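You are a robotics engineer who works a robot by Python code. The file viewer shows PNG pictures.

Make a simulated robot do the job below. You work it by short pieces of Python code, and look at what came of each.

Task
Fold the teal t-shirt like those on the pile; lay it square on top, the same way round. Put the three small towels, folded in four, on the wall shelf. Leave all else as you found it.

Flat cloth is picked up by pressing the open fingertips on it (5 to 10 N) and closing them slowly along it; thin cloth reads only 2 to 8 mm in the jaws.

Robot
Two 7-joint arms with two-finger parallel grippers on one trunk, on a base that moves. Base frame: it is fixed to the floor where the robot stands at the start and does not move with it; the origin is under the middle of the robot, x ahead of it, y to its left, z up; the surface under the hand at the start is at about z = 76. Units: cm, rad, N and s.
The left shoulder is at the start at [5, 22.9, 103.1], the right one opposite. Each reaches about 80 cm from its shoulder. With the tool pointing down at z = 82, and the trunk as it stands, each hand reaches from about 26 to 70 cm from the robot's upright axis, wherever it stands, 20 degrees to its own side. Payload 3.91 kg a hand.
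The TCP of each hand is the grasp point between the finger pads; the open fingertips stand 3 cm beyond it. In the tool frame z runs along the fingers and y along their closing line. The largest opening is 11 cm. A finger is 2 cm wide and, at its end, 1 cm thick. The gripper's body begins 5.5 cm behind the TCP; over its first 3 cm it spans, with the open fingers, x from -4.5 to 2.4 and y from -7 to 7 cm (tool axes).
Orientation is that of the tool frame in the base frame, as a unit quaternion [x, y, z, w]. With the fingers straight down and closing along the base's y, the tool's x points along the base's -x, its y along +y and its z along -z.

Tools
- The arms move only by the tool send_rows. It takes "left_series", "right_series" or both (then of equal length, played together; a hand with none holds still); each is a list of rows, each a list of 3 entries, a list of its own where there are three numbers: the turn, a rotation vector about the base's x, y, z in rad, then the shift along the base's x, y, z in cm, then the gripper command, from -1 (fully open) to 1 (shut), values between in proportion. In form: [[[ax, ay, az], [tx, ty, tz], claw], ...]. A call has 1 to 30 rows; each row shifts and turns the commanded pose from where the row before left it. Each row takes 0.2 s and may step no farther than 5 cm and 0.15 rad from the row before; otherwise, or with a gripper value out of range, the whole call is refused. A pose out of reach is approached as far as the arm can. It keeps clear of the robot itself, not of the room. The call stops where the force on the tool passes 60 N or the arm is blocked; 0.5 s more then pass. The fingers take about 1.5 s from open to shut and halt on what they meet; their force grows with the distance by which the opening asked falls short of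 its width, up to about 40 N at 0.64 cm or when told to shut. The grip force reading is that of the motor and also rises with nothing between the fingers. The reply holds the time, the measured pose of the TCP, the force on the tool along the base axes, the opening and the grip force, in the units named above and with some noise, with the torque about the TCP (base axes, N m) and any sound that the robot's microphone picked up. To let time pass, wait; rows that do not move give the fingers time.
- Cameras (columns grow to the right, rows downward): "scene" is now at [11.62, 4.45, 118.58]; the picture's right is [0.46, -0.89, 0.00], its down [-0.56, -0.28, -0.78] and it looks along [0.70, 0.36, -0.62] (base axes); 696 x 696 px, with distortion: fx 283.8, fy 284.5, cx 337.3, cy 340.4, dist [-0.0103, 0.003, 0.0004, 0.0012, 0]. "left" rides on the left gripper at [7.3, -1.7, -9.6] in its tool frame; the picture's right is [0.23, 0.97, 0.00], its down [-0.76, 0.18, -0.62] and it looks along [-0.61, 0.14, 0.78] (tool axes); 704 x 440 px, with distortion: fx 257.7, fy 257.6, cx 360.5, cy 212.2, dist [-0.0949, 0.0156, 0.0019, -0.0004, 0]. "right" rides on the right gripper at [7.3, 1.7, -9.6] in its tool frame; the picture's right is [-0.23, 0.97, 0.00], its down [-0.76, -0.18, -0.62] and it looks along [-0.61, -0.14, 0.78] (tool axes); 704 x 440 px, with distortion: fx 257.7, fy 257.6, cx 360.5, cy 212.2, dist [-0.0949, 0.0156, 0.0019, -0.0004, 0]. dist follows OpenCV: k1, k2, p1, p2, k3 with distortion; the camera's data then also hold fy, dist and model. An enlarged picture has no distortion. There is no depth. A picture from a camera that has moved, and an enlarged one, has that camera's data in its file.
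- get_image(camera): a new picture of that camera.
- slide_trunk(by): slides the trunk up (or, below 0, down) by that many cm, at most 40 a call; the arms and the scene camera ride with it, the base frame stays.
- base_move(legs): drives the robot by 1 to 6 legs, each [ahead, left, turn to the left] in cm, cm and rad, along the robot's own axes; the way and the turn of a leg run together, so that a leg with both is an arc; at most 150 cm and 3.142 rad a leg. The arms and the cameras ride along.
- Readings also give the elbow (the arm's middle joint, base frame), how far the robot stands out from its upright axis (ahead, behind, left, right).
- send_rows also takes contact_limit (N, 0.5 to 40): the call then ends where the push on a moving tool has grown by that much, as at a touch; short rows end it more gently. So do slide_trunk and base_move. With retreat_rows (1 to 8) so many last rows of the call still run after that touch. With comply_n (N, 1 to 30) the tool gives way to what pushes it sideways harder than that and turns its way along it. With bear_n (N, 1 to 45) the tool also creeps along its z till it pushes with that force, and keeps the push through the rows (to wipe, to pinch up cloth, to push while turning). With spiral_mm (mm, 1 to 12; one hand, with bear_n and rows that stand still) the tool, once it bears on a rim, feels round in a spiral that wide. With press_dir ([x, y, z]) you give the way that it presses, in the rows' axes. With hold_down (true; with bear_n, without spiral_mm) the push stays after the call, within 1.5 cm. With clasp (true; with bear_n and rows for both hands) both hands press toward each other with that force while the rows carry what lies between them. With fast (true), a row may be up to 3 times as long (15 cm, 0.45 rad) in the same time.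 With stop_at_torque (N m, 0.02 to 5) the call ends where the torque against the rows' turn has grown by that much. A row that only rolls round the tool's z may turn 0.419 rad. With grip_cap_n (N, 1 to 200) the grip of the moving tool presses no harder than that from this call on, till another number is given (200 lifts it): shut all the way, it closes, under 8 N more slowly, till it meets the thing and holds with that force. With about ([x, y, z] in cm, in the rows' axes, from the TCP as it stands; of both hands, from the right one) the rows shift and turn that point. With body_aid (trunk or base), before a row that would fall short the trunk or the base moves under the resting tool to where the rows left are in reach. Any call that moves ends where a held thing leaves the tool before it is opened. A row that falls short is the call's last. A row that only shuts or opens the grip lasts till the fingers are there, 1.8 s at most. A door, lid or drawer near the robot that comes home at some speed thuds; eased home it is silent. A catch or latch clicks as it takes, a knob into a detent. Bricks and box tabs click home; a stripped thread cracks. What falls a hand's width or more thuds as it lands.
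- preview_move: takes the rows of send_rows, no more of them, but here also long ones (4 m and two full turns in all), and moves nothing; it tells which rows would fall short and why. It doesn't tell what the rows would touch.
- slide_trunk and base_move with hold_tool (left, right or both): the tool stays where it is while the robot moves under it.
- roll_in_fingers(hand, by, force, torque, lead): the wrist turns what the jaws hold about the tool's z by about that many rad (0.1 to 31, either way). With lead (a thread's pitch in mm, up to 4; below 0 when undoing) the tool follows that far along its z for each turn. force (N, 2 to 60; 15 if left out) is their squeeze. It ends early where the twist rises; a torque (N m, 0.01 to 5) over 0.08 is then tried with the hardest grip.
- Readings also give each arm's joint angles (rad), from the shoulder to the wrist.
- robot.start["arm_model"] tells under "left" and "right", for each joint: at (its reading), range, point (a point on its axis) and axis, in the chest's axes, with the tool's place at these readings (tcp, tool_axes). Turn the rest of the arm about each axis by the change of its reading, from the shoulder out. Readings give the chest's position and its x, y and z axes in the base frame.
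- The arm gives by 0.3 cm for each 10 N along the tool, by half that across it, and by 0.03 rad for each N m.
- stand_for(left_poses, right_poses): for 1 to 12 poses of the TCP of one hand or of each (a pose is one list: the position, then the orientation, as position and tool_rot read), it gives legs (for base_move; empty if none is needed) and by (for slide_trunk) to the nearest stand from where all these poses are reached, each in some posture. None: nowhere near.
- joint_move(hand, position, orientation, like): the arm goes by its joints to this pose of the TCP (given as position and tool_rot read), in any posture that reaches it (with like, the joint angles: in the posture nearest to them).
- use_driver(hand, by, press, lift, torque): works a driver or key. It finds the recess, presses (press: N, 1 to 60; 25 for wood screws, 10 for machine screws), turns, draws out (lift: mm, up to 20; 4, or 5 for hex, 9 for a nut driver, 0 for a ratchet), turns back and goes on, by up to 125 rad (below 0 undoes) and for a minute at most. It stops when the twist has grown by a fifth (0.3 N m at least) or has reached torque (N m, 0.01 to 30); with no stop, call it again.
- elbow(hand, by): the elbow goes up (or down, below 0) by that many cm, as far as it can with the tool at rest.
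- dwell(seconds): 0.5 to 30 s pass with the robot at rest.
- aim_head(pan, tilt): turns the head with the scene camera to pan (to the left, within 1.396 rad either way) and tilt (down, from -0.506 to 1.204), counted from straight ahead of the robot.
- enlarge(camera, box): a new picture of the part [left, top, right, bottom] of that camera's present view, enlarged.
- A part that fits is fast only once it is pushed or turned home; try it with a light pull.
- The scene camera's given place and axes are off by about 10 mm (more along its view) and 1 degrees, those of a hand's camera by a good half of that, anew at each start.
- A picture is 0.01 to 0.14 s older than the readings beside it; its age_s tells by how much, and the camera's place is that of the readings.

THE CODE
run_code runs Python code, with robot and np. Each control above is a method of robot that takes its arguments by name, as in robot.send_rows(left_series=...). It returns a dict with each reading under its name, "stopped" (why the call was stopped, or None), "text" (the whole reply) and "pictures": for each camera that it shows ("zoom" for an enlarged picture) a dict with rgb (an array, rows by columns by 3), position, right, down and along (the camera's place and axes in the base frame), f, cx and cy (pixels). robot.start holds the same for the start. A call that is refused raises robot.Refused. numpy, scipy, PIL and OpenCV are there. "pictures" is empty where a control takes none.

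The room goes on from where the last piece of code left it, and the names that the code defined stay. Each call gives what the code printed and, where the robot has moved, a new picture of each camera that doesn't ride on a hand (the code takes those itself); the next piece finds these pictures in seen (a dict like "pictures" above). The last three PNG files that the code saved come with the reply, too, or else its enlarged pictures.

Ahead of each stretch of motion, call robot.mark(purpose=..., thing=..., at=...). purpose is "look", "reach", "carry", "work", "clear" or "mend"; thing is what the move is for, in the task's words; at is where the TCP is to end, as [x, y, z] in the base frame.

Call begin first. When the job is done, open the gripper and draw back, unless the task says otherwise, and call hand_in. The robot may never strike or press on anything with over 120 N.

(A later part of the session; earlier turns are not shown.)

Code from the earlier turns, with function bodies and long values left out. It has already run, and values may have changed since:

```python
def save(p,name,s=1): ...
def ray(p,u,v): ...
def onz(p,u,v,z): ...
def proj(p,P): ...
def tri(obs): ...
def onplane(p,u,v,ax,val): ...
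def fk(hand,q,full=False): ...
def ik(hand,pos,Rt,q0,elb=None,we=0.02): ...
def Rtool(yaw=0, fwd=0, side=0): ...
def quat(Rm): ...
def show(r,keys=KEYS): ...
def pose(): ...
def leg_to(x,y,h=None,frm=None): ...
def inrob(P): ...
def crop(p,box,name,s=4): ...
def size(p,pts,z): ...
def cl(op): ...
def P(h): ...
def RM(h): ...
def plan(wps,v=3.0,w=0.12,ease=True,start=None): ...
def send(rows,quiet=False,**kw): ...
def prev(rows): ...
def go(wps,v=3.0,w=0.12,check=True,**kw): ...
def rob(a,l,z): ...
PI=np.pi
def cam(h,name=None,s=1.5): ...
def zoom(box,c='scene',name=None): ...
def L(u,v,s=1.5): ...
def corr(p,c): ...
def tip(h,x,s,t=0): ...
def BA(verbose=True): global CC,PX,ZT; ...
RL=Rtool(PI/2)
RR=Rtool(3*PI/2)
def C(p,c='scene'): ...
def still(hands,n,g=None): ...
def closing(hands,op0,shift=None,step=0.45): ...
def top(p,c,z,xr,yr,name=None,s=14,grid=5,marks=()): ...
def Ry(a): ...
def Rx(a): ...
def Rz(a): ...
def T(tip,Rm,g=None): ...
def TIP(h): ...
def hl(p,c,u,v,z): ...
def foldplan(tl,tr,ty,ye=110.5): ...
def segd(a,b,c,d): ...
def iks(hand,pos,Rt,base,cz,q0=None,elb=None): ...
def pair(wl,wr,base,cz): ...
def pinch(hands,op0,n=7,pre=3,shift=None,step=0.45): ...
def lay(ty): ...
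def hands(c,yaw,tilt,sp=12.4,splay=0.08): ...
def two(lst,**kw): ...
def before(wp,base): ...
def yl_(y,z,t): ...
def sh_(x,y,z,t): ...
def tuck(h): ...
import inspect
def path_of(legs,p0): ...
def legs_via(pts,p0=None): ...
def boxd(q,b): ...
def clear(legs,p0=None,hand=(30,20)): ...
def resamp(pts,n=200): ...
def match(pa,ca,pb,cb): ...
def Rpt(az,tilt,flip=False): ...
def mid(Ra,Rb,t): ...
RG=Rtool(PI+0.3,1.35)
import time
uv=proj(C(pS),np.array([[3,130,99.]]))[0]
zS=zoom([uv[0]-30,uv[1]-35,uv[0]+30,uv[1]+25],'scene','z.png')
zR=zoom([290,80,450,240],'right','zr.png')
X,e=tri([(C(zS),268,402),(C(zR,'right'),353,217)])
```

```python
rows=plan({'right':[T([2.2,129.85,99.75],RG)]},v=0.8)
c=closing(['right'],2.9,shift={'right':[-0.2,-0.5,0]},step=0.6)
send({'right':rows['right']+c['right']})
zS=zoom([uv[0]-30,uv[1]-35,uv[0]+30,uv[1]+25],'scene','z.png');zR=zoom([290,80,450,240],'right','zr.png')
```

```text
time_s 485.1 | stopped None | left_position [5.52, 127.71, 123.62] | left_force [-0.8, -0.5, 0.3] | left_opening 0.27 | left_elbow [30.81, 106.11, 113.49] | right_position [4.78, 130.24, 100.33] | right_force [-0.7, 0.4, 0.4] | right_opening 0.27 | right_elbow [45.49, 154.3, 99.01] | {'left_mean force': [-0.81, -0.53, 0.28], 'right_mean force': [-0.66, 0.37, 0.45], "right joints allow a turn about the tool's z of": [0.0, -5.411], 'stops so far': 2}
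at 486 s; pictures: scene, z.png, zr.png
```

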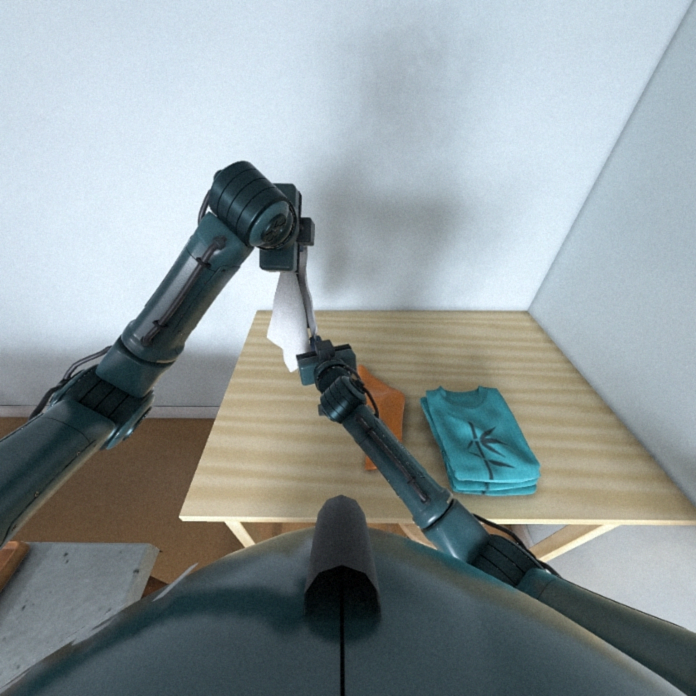

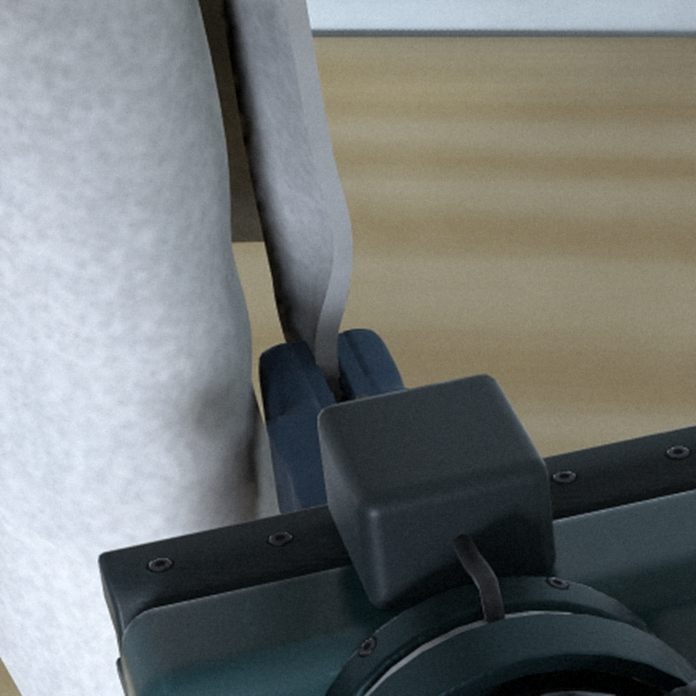

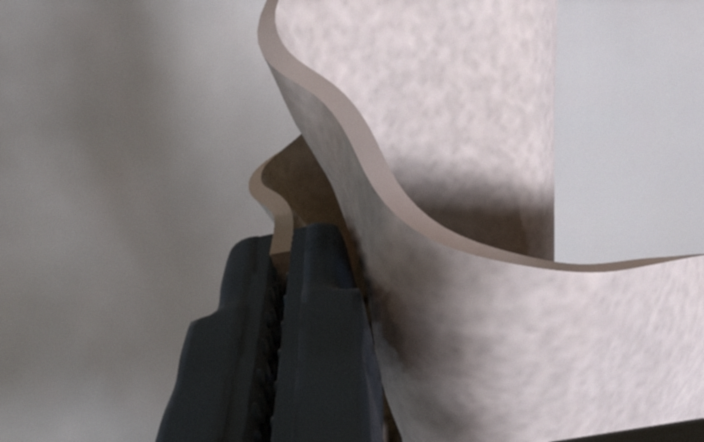

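```python
def h2(c,yaw,tilt,sp,spl=(0.35,0.1)):
    return [T(np.array(c,float)+Rz(yaw)@[0,s*sp/2,0],Rz(yaw)@Ry(tilt)@Rx(-s*a)@R0) for s,R0,a in((-1,RL,spl[0]),(1,RR,spl[1]))]
e=h2([14,120,108],0,1.0,22.8)
wl=[T([7,116.5,119],mid(RM('left'),e[0][1],0.5)),e[0]];wr=[T([6.5,131.5,103],mid(RM('right'),e[1][1],0.5)),e[1]]
print(pair(wl[0],wr[0],pose(),127.2));print(pair(wl[1],wr[1],pose(),127.2))
robot.mark(purpose='work',thing='white small towel',at=list(map(float,e[0][0])))
go({'left':wl,'right':wr},v=2.2)
time.sleep(2)
pS=cam('scene');zS=zoom([190,260,380,450],'scene','z.png');pl=cam('left','l.png',1.2);pr=cam('right','r.png',1.2)
```

```text
L err 0.0 m 0.38 j4 el [ 38.45  96.16 108.74] | R err 0.0 m 0.56 j2 el [ 40.65 161.09 101.51] wr_r [ 37.05  -2.21 -15.16]| d 23.0
L err 0.0 m 0.25 j4 el [54.05 98.31 99.58] | R err 0.0 m 0.29 j6 el [ 35.72 159.78 105.44] wr_r [30.35  1.39 -7.37]| d 24.1
preview 15 rows: every row is in reach
time_s 489.0 | stopped None | left_position [16.4, 107.66, 109.52] | left_force [-0.5, 2.8, 0.4] | left_opening 0.27 | left_elbow [55.8, 89.61, 105.9] | right_position [16.58, 131.62, 109.68] | right_force [-1.1, -2.6, 0.2] | right_opening 0.25 | right_elbow [34.81, 160.4, 106.8] | {"left joints allow a turn about the tool's z of": [2.443, -3.142], "right joints allow a turn about the tool's z of": [1.571, -4.014], 'stops so far': 2}
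at 492 s; pictures: scene, z.png, l.png, r.png
```

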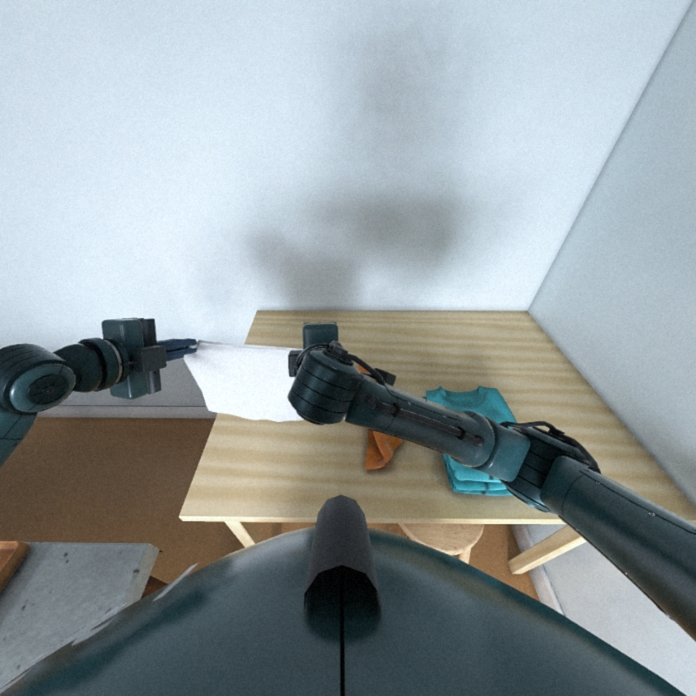

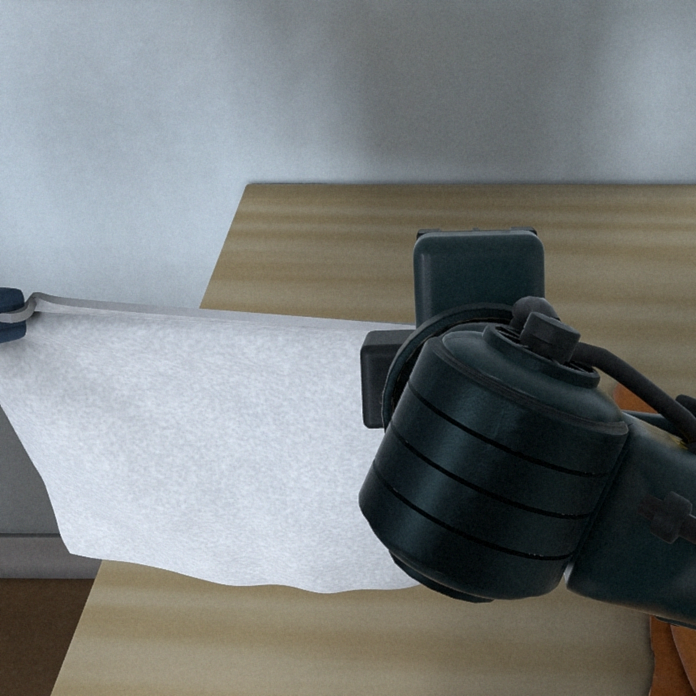

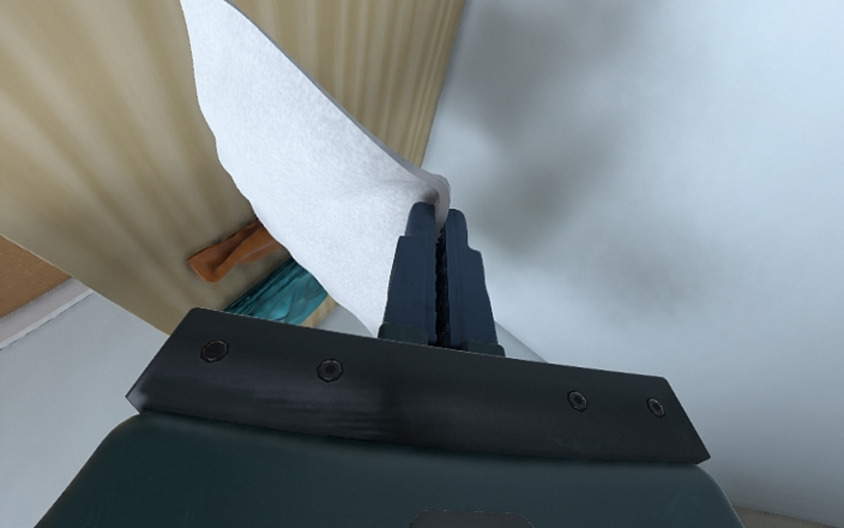

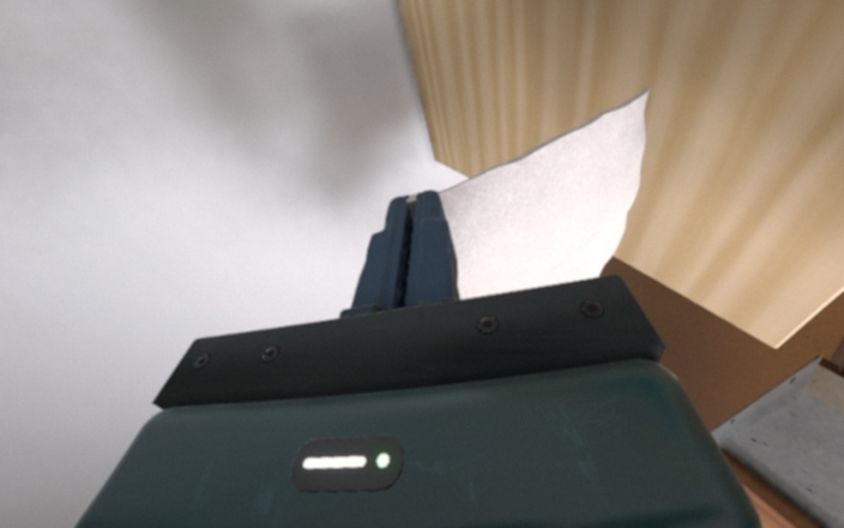

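```python
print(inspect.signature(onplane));print(TIP('left'),TIP('right'))
def onx(p,u,v,x,ax=0):
    w=ray(p,u,v);o=np.array(p['position'],float);return o+w*(x-o[ax])/w[ax]
for x in(12.5,13.5,14.5):
    print(x,[np.round(onx(C(zS),u,v,x),1).tolist() for u,v in[(70,553),(230,586),(320,592),(40,293),(400,325)]],np.round(onx(C(pr,'right'),649/1.2,90/1.2,x),1),np.round(onx(C(pr,'right'),605/1.2,268/1.2,x),1))
for x,z_,t in[(26,101,0.6),(24,101,0.7),(22,101,0.8),(11,89,0.9),(23,78.5,0.7)]:
    e=h2([x,120,z_],0,t,22.2,(0.25,0.1));print(x,z_,t,pair(e[0],e[1],pose(),127.2))
```

```text
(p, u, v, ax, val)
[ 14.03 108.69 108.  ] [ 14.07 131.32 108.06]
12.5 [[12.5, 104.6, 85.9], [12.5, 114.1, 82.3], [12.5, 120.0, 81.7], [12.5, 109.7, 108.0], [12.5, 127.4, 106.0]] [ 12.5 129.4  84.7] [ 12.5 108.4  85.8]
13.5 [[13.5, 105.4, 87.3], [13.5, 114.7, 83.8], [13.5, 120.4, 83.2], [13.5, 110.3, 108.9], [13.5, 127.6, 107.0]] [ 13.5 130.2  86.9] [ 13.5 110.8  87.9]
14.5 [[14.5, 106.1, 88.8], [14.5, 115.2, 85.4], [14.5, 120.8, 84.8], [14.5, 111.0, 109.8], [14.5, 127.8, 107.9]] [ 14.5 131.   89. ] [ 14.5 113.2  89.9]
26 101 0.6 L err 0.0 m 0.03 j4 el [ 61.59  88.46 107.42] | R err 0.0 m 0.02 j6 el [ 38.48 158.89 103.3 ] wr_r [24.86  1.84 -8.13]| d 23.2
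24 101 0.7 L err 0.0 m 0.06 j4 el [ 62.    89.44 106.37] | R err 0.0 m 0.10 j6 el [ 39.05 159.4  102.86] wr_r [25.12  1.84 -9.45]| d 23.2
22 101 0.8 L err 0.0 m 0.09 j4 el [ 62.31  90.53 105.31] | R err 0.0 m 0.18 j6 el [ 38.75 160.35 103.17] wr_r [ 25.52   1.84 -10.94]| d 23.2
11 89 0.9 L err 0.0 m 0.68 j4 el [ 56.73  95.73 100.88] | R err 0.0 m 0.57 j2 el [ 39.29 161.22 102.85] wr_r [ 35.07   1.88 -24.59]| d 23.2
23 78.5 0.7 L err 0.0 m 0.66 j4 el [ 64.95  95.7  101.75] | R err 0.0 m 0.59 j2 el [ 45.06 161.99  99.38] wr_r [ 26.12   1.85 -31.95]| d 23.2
at 492 s; pictures: none, as the robot has not moved
```

```python
def h3(c,tilt,sp,dl,spl=(0.28,0.1)):
    e=h2(c,0,tilt,sp,spl);return [(e[0][0]+np.array(dl,float),e[0][1],None),e[1]]
seq=[h3([23.5,121.5,103],0.75,22.2,[0,0,-1.8]),h3([23.5,121.5,100.9],0.75,22.2,[0,0,-1.8]),h3([19.5,121.5,98],0.8,22.2,[0,0,-1.8]),h3([9.5,121.5,89.3],0.85,22.2,[0,0,-1.8])]
rows1=plan({'left':[s[0] for s in seq[:2]],'right':[s[1] for s in seq[:2]]},v=[1.6,0.8])
if prev(rows1):
    send(rows1);time.sleep(2)
    pS=cam('scene');zS=zoom([170,300,380,510],'scene','z.png');pl=cam('left','l.png',1.2);pr=cam('right','r.png',1.2)
```

```text
preview 11 rows: every row is in reach
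time_s 494.6 | stopped None | left_position [25.45, 109.6, 101.23] | left_force [-0.4, 1.6, 0.4] | left_opening 0.27 | left_elbow [63.13, 90.58, 105.3] | right_position [25.47, 132.97, 103.01] | right_force [-0.9, -1.8, -0.2] | right_opening 0.25 | right_elbow [39.1, 161.5, 102.9] | {"left joints allow a turn about the tool's z of": [2.618, -2.094], "right joints allow a turn about the tool's z of": [1.222, -4.189], 'stops so far': 2}
at 496 s; pictures: scene, z.png, l.png, r.png
```

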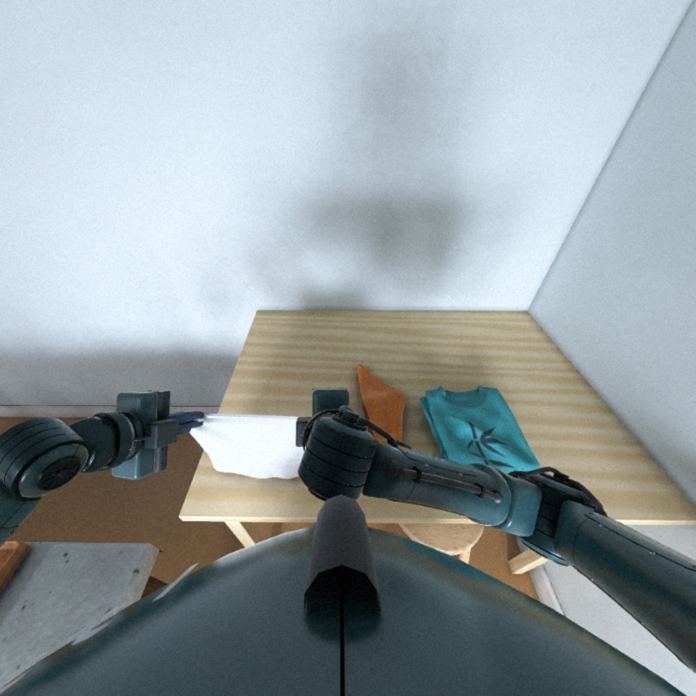

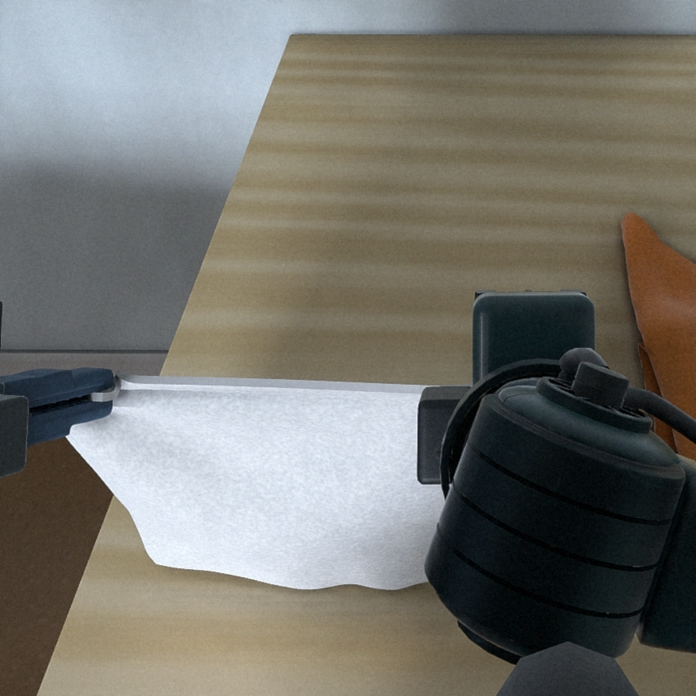

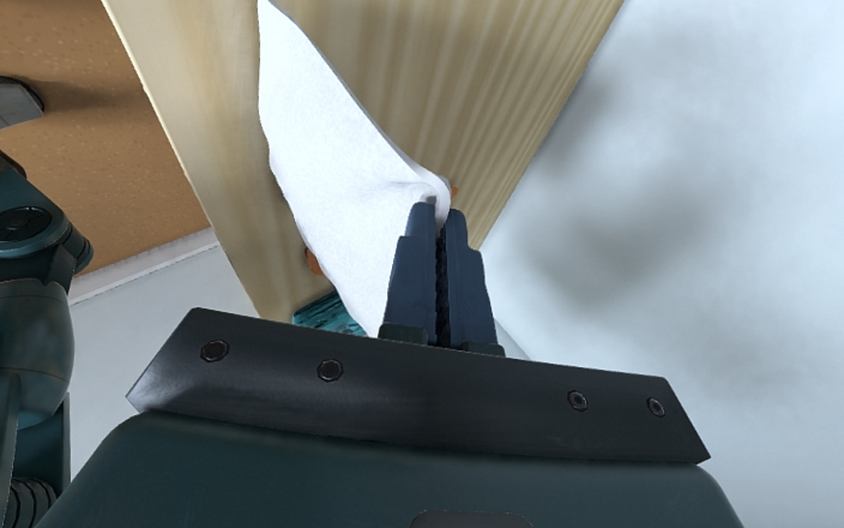

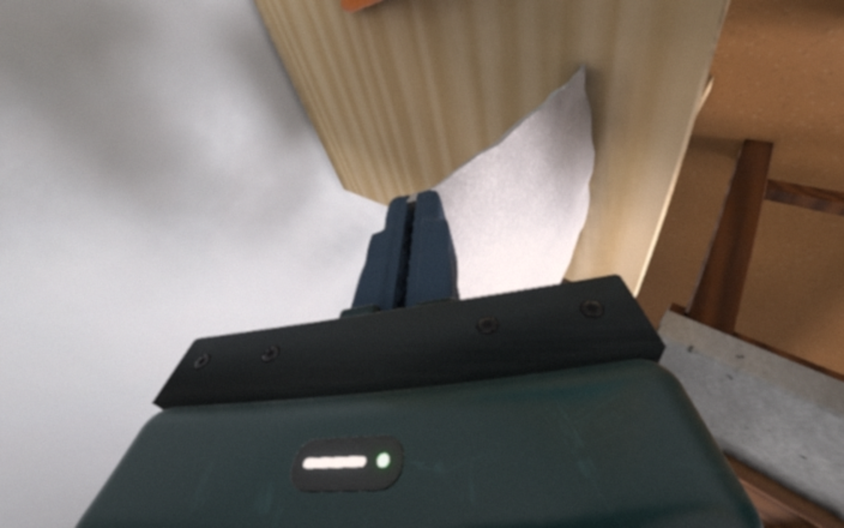

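```python
print([np.round(onz(C(zS),u,v,76.6),1).tolist() for u,v in[(156,564),(230,573),(305,590),(350,584),(395,590)]],np.round(onz(C(pr,'right'),584/1.2,68/1.2,76.6),1))
seq=[h3([21.5,121.5,99.9],0.77,22.0,[0,0,-1.8]),h3([18.5,121.5,97.7],0.8,22.0,[0,0,-1.8]),h3([9.8,121.5,89.5],0.85,22.0,[0,0,-1.8])]
go({'left':[s[0] for s in seq],'right':[s[1] for s in seq]},v=[1.0,1.4,2.0])
time.sleep(1)
pS=cam('scene');zS=zoom([170,320,380,530],'scene','z.png');pl=cam('left','l.png',1.2);pr=cam('right','r.png',1.2)
```

```text
[[22.2, 107.0, 76.6], [22.8, 112.3, 76.6], [23.9, 117.7, 76.6], [23.4, 120.7, 76.6], [23.8, 123.8, 76.6]] [ 21.5 131.7  76.6]
preview 12 rows: every row is in reach
time_s 498.3 | stopped None | left_position [11.98, 109.66, 89.57] | left_force [-0.7, 1.2, 0.6] | left_opening 0.27 | left_elbow [54.5, 95.8, 101.0] | right_position [11.99, 132.76, 91.48] | right_force [-0.8, -1.4, 0.2] | right_opening 0.25 | right_elbow [38.6, 161.88, 103.39] | {"left joints allow a turn about the tool's z of": [3.84, -1.92], "right joints allow a turn about the tool's z of": [1.571, -3.84], 'stops so far': 2}
at 499 s; pictures: scene, z.png, l.png, r.png
```

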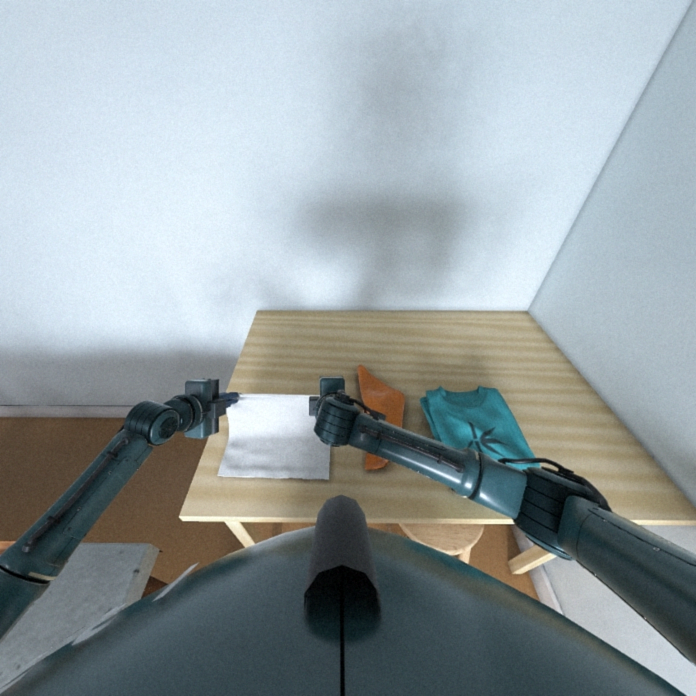

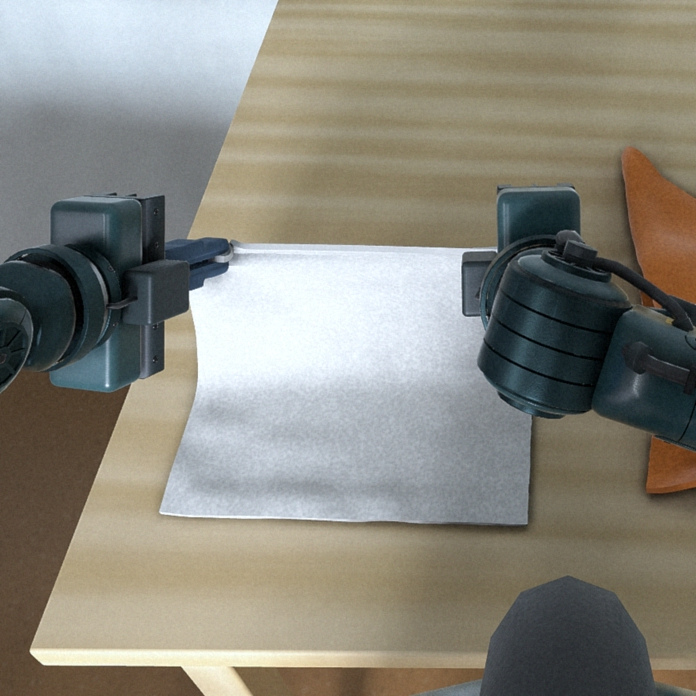

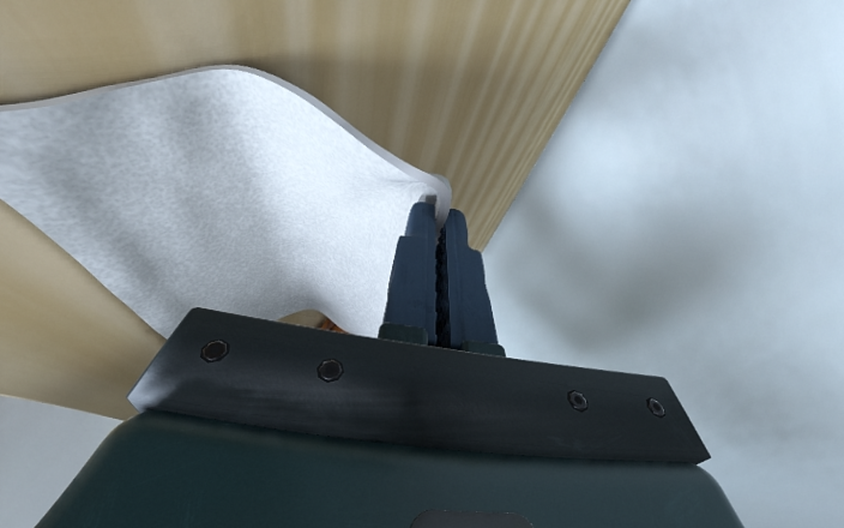

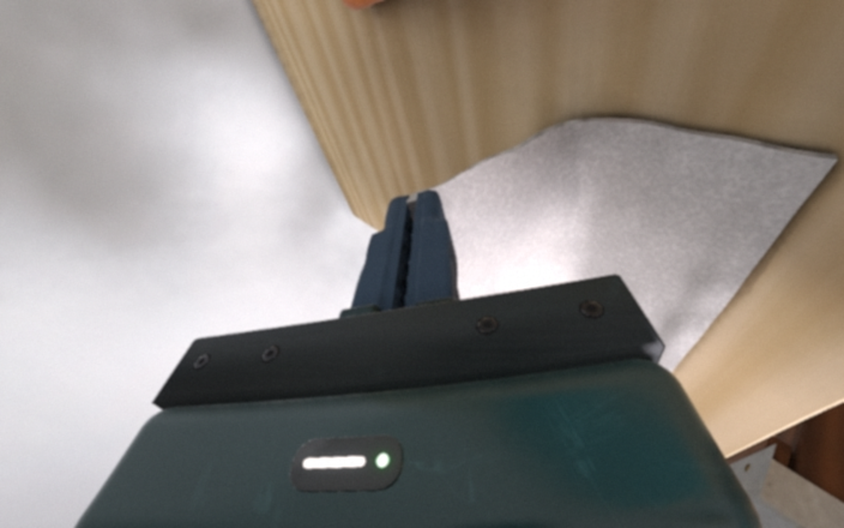

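```python
cL=onz(C(zS),161,513,76.6);cR=onz(C(zS),527,524,76.6);print(cL,cR,np.linalg.norm(cL-cR),onz(C(pr,'right'),837/1.2,158/1.2,76.6))
print([np.round(onz(C(zS),u,v,76.6),1).tolist() for u,v in[(178,450),(195,400),(530,420)]],np.round(onz(C(pl,'left'),0,108/1.2,76.6),1),np.round(onz(C(pl,'left'),200/1.2,68/1.2,76.8),1),np.round(onz(C(pr,'right'),640/1.2,120/1.2,76.8),1))
zl=zoom([300,110,440,250],'left','zl.png');zr=zoom([280,110,420,250],'right','zr.png')
```

```text
[ 23.22 107.63  76.6 ] [ 23.73 132.85  76.6 ] 25.223929701737397 [ 23.04 132.27  76.6 ]
[[18.7, 107.4, 76.6], [14.8, 107.5, 76.6], [16.2, 132.8, 76.6]] [ 21.3 107.7  76.6] [ 14.9 107.5  76.8] [ 14.7 132.6  76.8]
at 499 s; pictures: zl.png, zr.png
```

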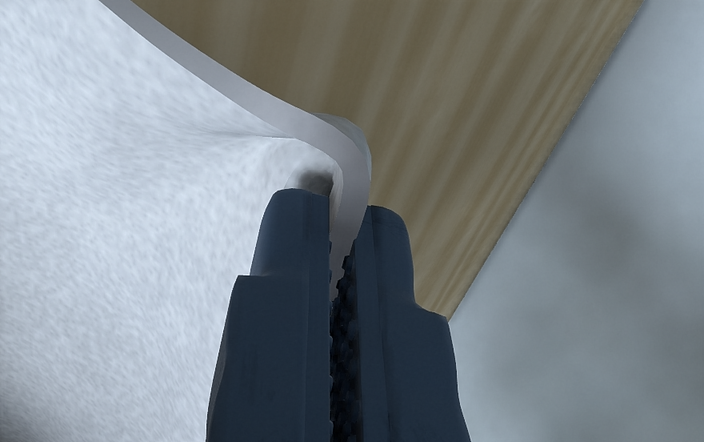

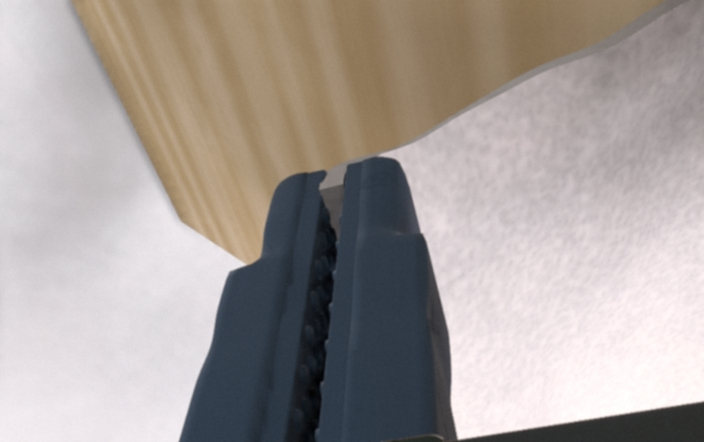

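```python
seq=[h3([12.5,121.2,86.8],0.85,21.8,[-0.3,0,-1.5]),h3([17.5,121.1,82.4],0.82,21.7,[-0.9,0,-0.7]),h3([22.6,121.1,78.4],0.78,21.6,[-1.2,0,0.1])]
robot.mark(purpose='work',thing='white small towel, first fold',at=list(map(float,seq[-1][1][0])))
go({'left':[s[0] for s in seq],'right':[s[1] for s in seq]},v=[1.6,1.8,1.5])
time.sleep(1)
pS=cam('scene');zS=zoom([180,370,360,550],'scene','z.png');pl=cam('left','l.png',1.2);pr=cam('right','r.png',1.2)
```

```text
preview 12 rows: every row is in reach
time_s 501.6 | stopped None | left_position [23.39, 109.37, 80.54] | left_force [-0.8, 0.5, 0.6] | left_opening 0.27 | left_elbow [64.01, 95.81, 101.4] | right_position [24.75, 132.25, 80.55] | right_force [-0.8, -0.6, 0.3] | right_opening 0.25 | right_elbow [46.02, 162.69, 99.01] | {"left joints allow a turn about the tool's z of": [4.014, -1.745], "right joints allow a turn about the tool's z of": [1.047, -4.014], 'stops so far': 2}
at 502 s; pictures: scene, z.png, l.png, r.png
```

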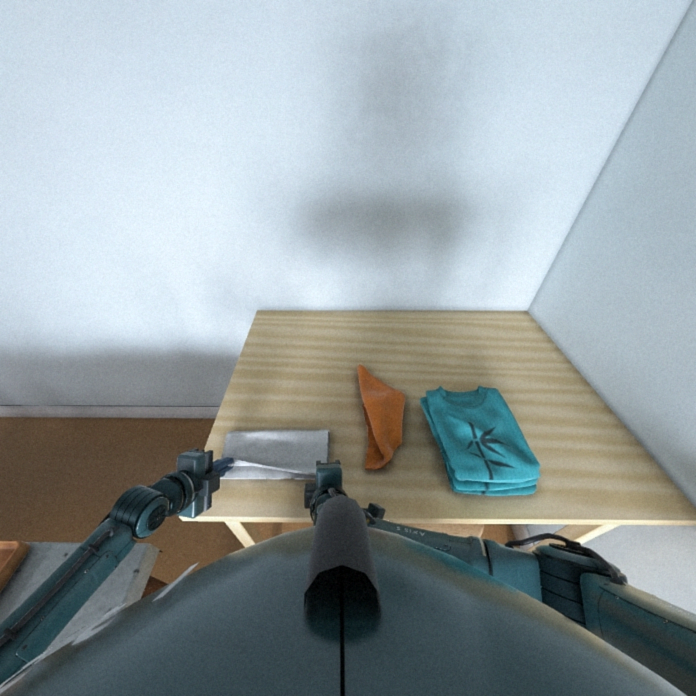

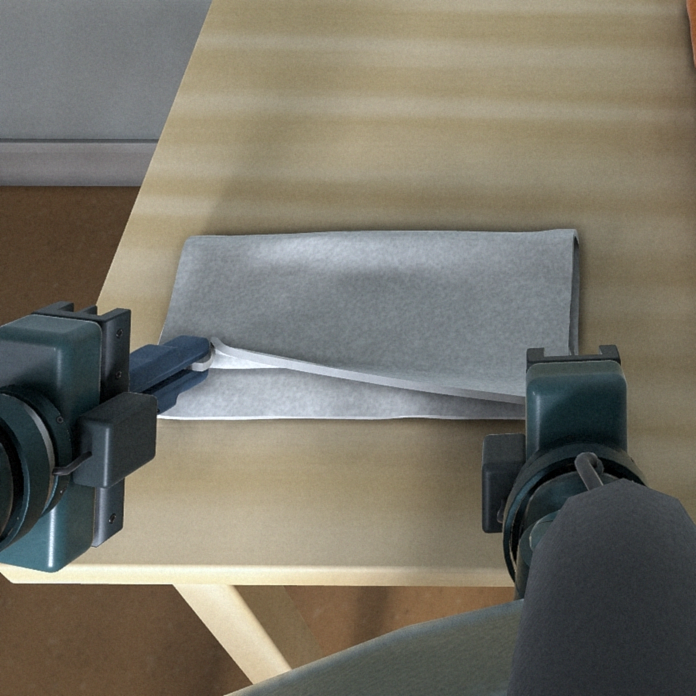

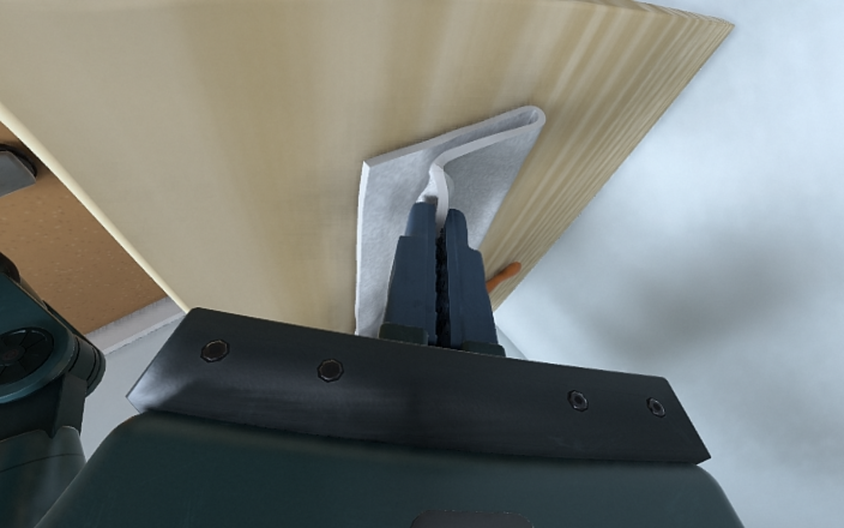

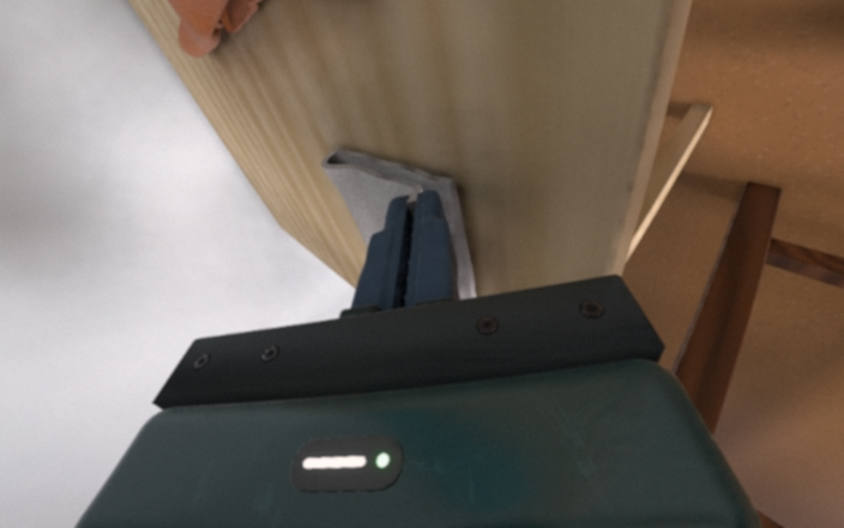

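```python
q=C(zS)
print('fold',[np.round(onz(q,u,v,77.3),1).tolist() for u,v in[(187,237),(380,231),(577,230)]])
print('lower edge',[np.round(onz(q,u,v,76.5),1).tolist() for u,v in[(162,417),(350,417),(520,417)]])
print('top edge',[np.round(onz(q,u,v,z_),1).tolist() for u,v,z_ in[(215,343,78.6),(300,365,78),(400,382,78),(520,398,78)]])
ql=C(pl,'left');print('left cam',[np.round(onz(ql,u/1.2,v/1.2,z_),1).tolist() for u,v,z_ in[(365,162,76.5),(543,112,77),(437,165,77.6)]])
qr=C(pr,'right');print('right cam',[np.round(onz(qr,u/1.2,v/1.2,z_),1).tolist() for u,v,z_ in[(455,180,76.5),(326,160,77.2)]])
```

```text
fold [[12.6, 106.8, 77.3], [12.0, 119.5, 77.3], [11.8, 132.6, 77.3]]
lower edge [[23.8, 108.5, 76.5], [23.7, 119.6, 76.5], [23.6, 129.6, 76.5]]
top edge [[20.3, 111.2, 78.6], [21.3, 116.4, 78.0], [22.3, 122.5, 78.0], [23.2, 129.6, 78.0]]
left cam [[24.1, 107.3, 76.5], [12.8, 107.1, 77.0], [21.3, 107.5, 77.6]]
right cam [[23.4, 132.7, 76.5], [11.0, 131.9, 77.2]]
at 502 s; pictures: none, as the robot has not moved
```

```python
robot.mark(purpose='clear',thing='white small towel',at=[27,108,90])
tl,tr=TIP('left'),TIP('right');Rl,Rr=RM('left'),RM('right')
send({'left':[[[0,0,0],[0.05,0,0.1],cl(1.7)]]*3,'right':[[[0,0,0],[0.05,0,0.1],cl(1.7)]]*3},quiet=True)
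wl=[T(tl+[2.4,-1.2,1.3],Rl,cl(1.9)),T([25.5,107,86],Ry(0.45)@Rx(0.1)@RL,cl(3.6))]
wr=[T(tr+[1.8,0.2,1.4],Rr,cl(1.9)),T([24,137,86],Ry(0.4)@RR,cl(3.6))]
go({'left':wl,'right':wr},v=[1.0,2.2])
pS=cam('scene');zS=zoom([190,380,350,540],'scene','z.png');pl=cam('left','l.png',1.2);pr=cam('right','r.png',1.2)
```

```text
preview 8 rows: every row is in reach
time_s 504.7 | stopped None | left_position [26.81, 106.71, 88.62] | left_force [-0.8, -0.1, 0.4] | left_opening 3.65 | left_elbow [62.6, 93.2, 102.89] | right_position [25.16, 137.08, 88.79] | right_force [-0.7, 0.2, 0.1] | right_opening 3.7 | right_elbow [43.1, 164.8, 100.89] | {"left joints allow a turn about the tool's z of": [2.443, -1.92], "right joints allow a turn about the tool's z of": [1.396, -3.84], 'stops so far': 2}
at 505 s; pictures: scene, z.png, l.png, r.png
```

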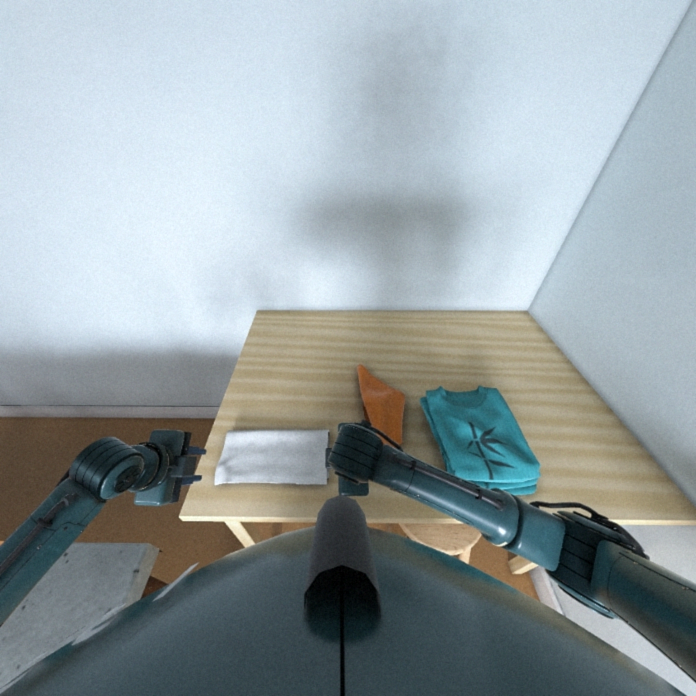

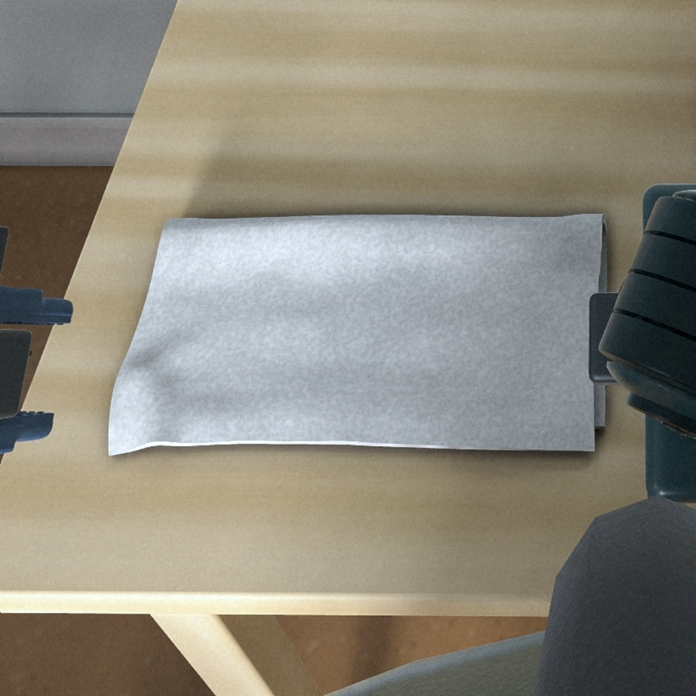

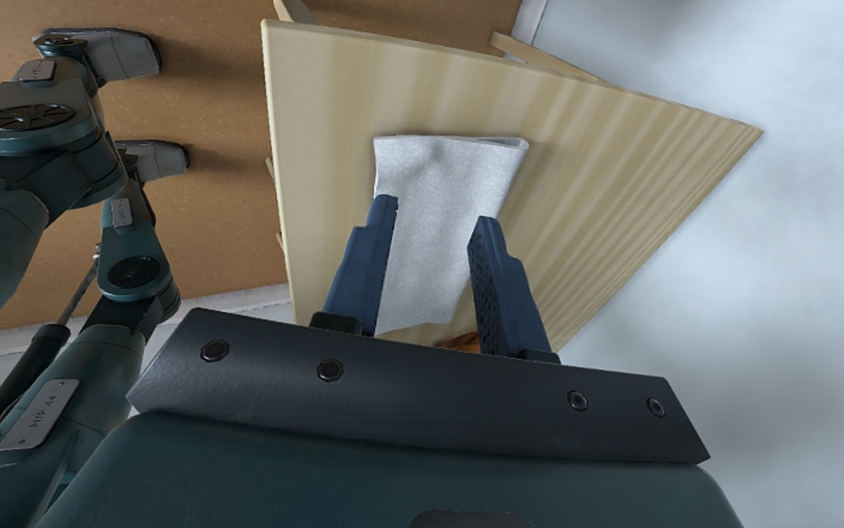

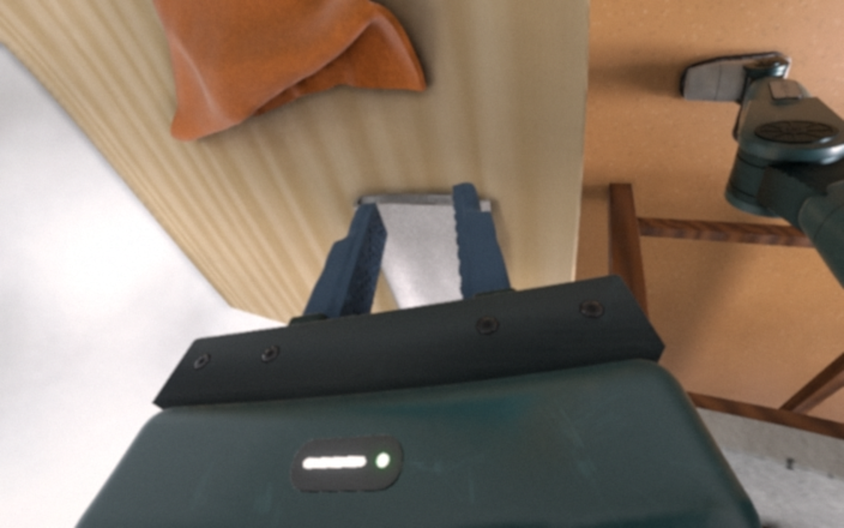

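```python
q=C(zS)
print('top',[np.round(onz(q,u,v,z_),1).tolist() for u,v,z_ in[(109,456,77),(594,451,77),(602,214,77.4),(165,220,77.4),(380,214,77.3),(370,445,77),(605,428,76.5)]])
ql=C(pl,'left');print('left cam',[np.round(onz(ql,u/1.2,v/1.2,z_),1).tolist() for u,v,z_ in[(374,139,77),(528,143,77),(450,321,77)]])
qr=C(pr,'right');print('right cam',[np.round(onz(qr,u/1.2,v/1.2,z_),1).tolist() for u,v,z_ in[(491,201,76.5),(360,198,76.8),(492,211,77)]])
def tand(xf,xn,y,z_,sf=0.15,sn=0.15):
    return [T([xf,y,z_],Ry(-sf)@Rtool(0)),T([xn,y,z_],Ry(sn)@Rtool(PI))]
e=tand(13.5,22.2,120,77.8);print(np.round(e[0][1],2).T,np.round(e[1][1],2).T)
for b in[pose(),(62.5,134,PI+0.2),(62,133,PI+0.1)]:
    for cz in(127.2,121): print(b,cz,pair(e[0],e[1],b,cz))
```

```text
top [[25.5, 107.7, 77.0], [25.1, 132.4, 77.0], [11.8, 132.4, 77.4], [12.4, 106.8, 77.4], [11.9, 119.3, 77.3], [24.9, 120.9, 77.0], [23.7, 132.9, 76.5]]
left cam [[25.8, 107.4, 77.0], [12.6, 107.2, 77.0], [11.7, 134.5, 77.0]]
right cam [[24.5, 131.8, 76.5], [11.9, 132.3, 76.8], [24.6, 131.2, 77.0]]
[[-0.99  0.   -0.15]
 [ 0.    1.    0.  ]
 [ 0.15  0.   -0.99]] [[ 0.99 -0.   -0.15]
 [-0.   -1.    0.  ]
 [-0.15  0.   -0.99]]
[ 63.23 135.05   3.14] 127.2 L err 0.0 m 0.29 j7 el [ 37.54 108.37 104.26] | R err 0.0 m 0.02 j2 el [ 41.64 144.88 104.49] wr_r [ 37.7   15.17 -27.65]| d 6.5
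[ 63.23 135.05   3.14] 121 L err 0.0 m 0.23 j6 el [ 37.02 106.38  98.97] | R err 0.0 m 0.02 j2 el [ 42.14 144.98  97.87] wr_r [ 37.7   15.17 -21.45]| d 6.9
(62.5, 134, 3.3415926535897933) 127.2 L err 0.0 m 0.16 j7 el [ 38.05 112.   107.65] | R err 0.0 m 0.16 j2 el [ 42.77 144.6   99.96] wr_r [ 39.06   6.35 -27.65]| d 5.9
(62.5, 134, 3.3415926535897933) 121 L err 0.0 m 0.26 j7 el [ 38.24 109.23 101.21] | R err 0.0 m 0.14 j2 el [ 42.85 143.92  94.02] wr_r [ 39.06   6.35 -21.45]| d 5.6
(62, 133, 3.241592653589793) 127.2 L err 0.0 m 0.28 j7 el [ 37.57 108.78 105.03] | R err 0.0 m 0.11 j2 el [ 43.61 143.98 100.49] wr_r [ 37.64   9.28 -27.65]| d 6.4
(62, 133, 3.241592653589793) 121 L err 0.0 m 0.24 j6 el [ 37.14 106.61  99.46] | R err 0.0 m 0.09 j2 el [ 43.67 143.41  94.51] wr_r [ 37.64   9.28 -21.45]| d 6.9
at 505 s; pictures: none, as the robot has not moved
```

```python
def tand2(xf,xn,y,z_,sf=0.13,sn=0.17):
    return [T([xn,y,z_],Ry(sn)@Rtool(PI)),T([xf,y,z_],Ry(-sf)@Rtool(0))]
e=tand2(13.6,22.4,119.4,77.0)
for b in[(62,134,PI+0.3),(61,133,PI+0.3),(61,133,PI+0.45),(60,132.5,PI+0.55)]:
    for cz in(127.2,120,114): print(np.round(b,2),cz,pair(e[0],e[1],b,cz))
print(np.hypot(61-32.5,133-150.5),np.hypot(60-32.5,132.5-150.5))
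```

```text
[ 62.   134.     3.44] 127.2 L err 0.0 m 0.14 j2 el [ 56.12 117.41  97.92] | R err 0.0 m 0.23 j2 el [ 29.4  140.73 108.9 ] wr_r [ 53.27  -1.2  -28.38]| d 9.7
[ 62.   134.     3.44] 120 L err 0.0 m 0.11 j2 el [ 55.18 117.86  91.09] | R err 0.0 m 0.36 j2 el [ 27.35 144.29 101.86] wr_r [ 53.27  -1.2  -21.18]| d 9.7
[ 62.   134.     3.44] 114 L err 0.0 m 0.08 j2 el [ 53.29 118.22  85.84] | R err 0.0 m 0.28 j6 el [ 25.93 145.31  97.23] wr_r [ 53.27  -1.2  -15.19]| d 9.7
[ 61.   133.     3.44] 127.2 L err 0.0 m 0.12 j2 el [ 56.1  117.12  97.84] | R err 0.0 m 0.32 j2 el [ 28.27 142.29 107.38] wr_r [ 52.02  -1.86 -28.38]| d 9.7
[ 61.   133.     3.44] 120 L err 0.0 m 0.10 j2 el [ 55.15 117.61  91.01] | R err 0.0 m 0.40 j6 el [ 26.33 145.03 101.02] wr_r [ 52.02  -1.86 -21.18]| d 9.7
[ 61.   133.     3.44] 114 L err 0.0 m 0.07 j2 el [ 53.22 118.02  85.72] | R err 0.0 m 0.26 j6 el [ 24.94 145.81  96.5 ] wr_r [ 52.02  -1.86 -15.19]| d 9.7
[ 61.   133.     3.59] 127.2 L err 0.0 m 0.05 j2 el [ 56.16 117.9   98.92] | R err 0.0 m 0.55 j6 el [ 25.18 144.89 105.61] wr_r [ 51.16  -9.62 -28.38]| d 9.7
[ 61.   133.     3.59] 120 L err 0.0 m 0.03 j2 el [ 55.45 118.4   92.13] | R err 0.0 m 0.37 j6 el [ 23.37 146.67  99.85] wr_r [ 51.16  -9.62 -21.19]| d 9.7
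[ 61.   133.     3.59] 114 L err 0.0 m 0.02 j2 el [ 53.68 117.86  86.74] | R err 0.0 m 0.23 j6 el [ 22.06 147.05  95.38] wr_r [ 51.16  -9.62 -15.19]| d 9.7
[ 60.   132.5    3.69] 127.2 L err 0.0 m 0.02 j2 el [ 56.15 117.91  99.37] | R err 0.0 m 0.54 j6 el [ 22.34 146.47 104.89] wr_r [ 48.83 -14.58 -28.39]| d 9.7
[ 60.   132.5    3.69] 120 L err 0.0 m 0.02 j2 el [ 55.47 117.6   92.38] | R err 0.0 m 0.37 j6 el [ 20.66 147.79  99.3 ] wr_r [ 48.83 -14.58 -21.19]| d 9.7
[ 60.   132.5    3.69] 114 L err 0.0 m 0.02 j2 el [ 53.68 116.59  86.99] | R err 0.0 m 0.23 j6 el [ 19.42 147.91  94.76] wr_r [ 48.83 -14.58 -15.19]| d 9.7
33.44398301638129 32.86715685908959
at 505 s; pictures: none, as the robot has not moved
```

```python
robot.mark(purpose='reach',thing='middle of the folded white small towel',at=[22.4,119.7,80])
r=robot.base_move(legs=legs_via([(62.3,133.8,PI+0.27)]));show(r,['time_s','stopped','robot x, y, heading','left_position','right_position'])
eL=T([22.3,119.7,79.0],Ry(0.17)@Rtool(PI),cl(4.4));eR=T([13.6,119.3,79.2],Ry(-0.13)@Rtool(0),cl(4.4))
wl=[T([26,112,84.5],mid(RM('left'),eL[1],0.65),cl(4.2)),eL];wr=[T([15,122,84.5],mid(RM('right'),eR[1],0.8),cl(4.2)),eR]
rows=plan({'left':wl,'right':wr},v=2.4);print(prev(rows))
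```

```text
time_s 506.1 | stopped None | robot x, y, heading [62.22, 133.66, -2.869] | left_position [34.92, 96.71, 88.64] | right_position [25.14, 125.51, 88.77] | {'stops so far': 2}
preview 15 rows: every row is in reach
True
at 506 s; pictures: scene
```

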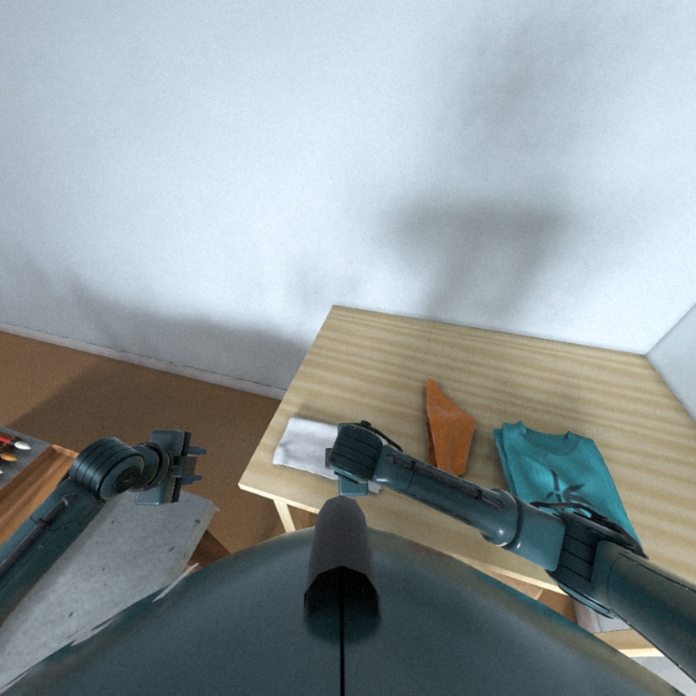

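```python
send(rows)
print(TIP('left'),TIP('right'))
pl=cam('left','l.png',1.5);pr=cam('right','r.png',1.5)
```

```text
time_s 510.0 | stopped None | left_position [22.78, 119.73, 81.95] | left_force [-0.6, -0.4, 0.4] | left_opening 4.26 | left_elbow [54.71, 111.1, 97.4] | right_position [13.2, 119.27, 82.24] | right_force [-0.8, 0.0, 0.0] | right_opening 4.28 | right_elbow [28.3, 141.89, 110.51] | {"left joints allow a turn about the tool's z of": [4.363, 0.0], "right joints allow a turn about the tool's z of": [5.411, -0.698], 'stops so far': 2}
[ 22.28 119.74  78.99] [ 13.58 119.27  79.26]
at 510 s; pictures: scene, l.png, r.png
```

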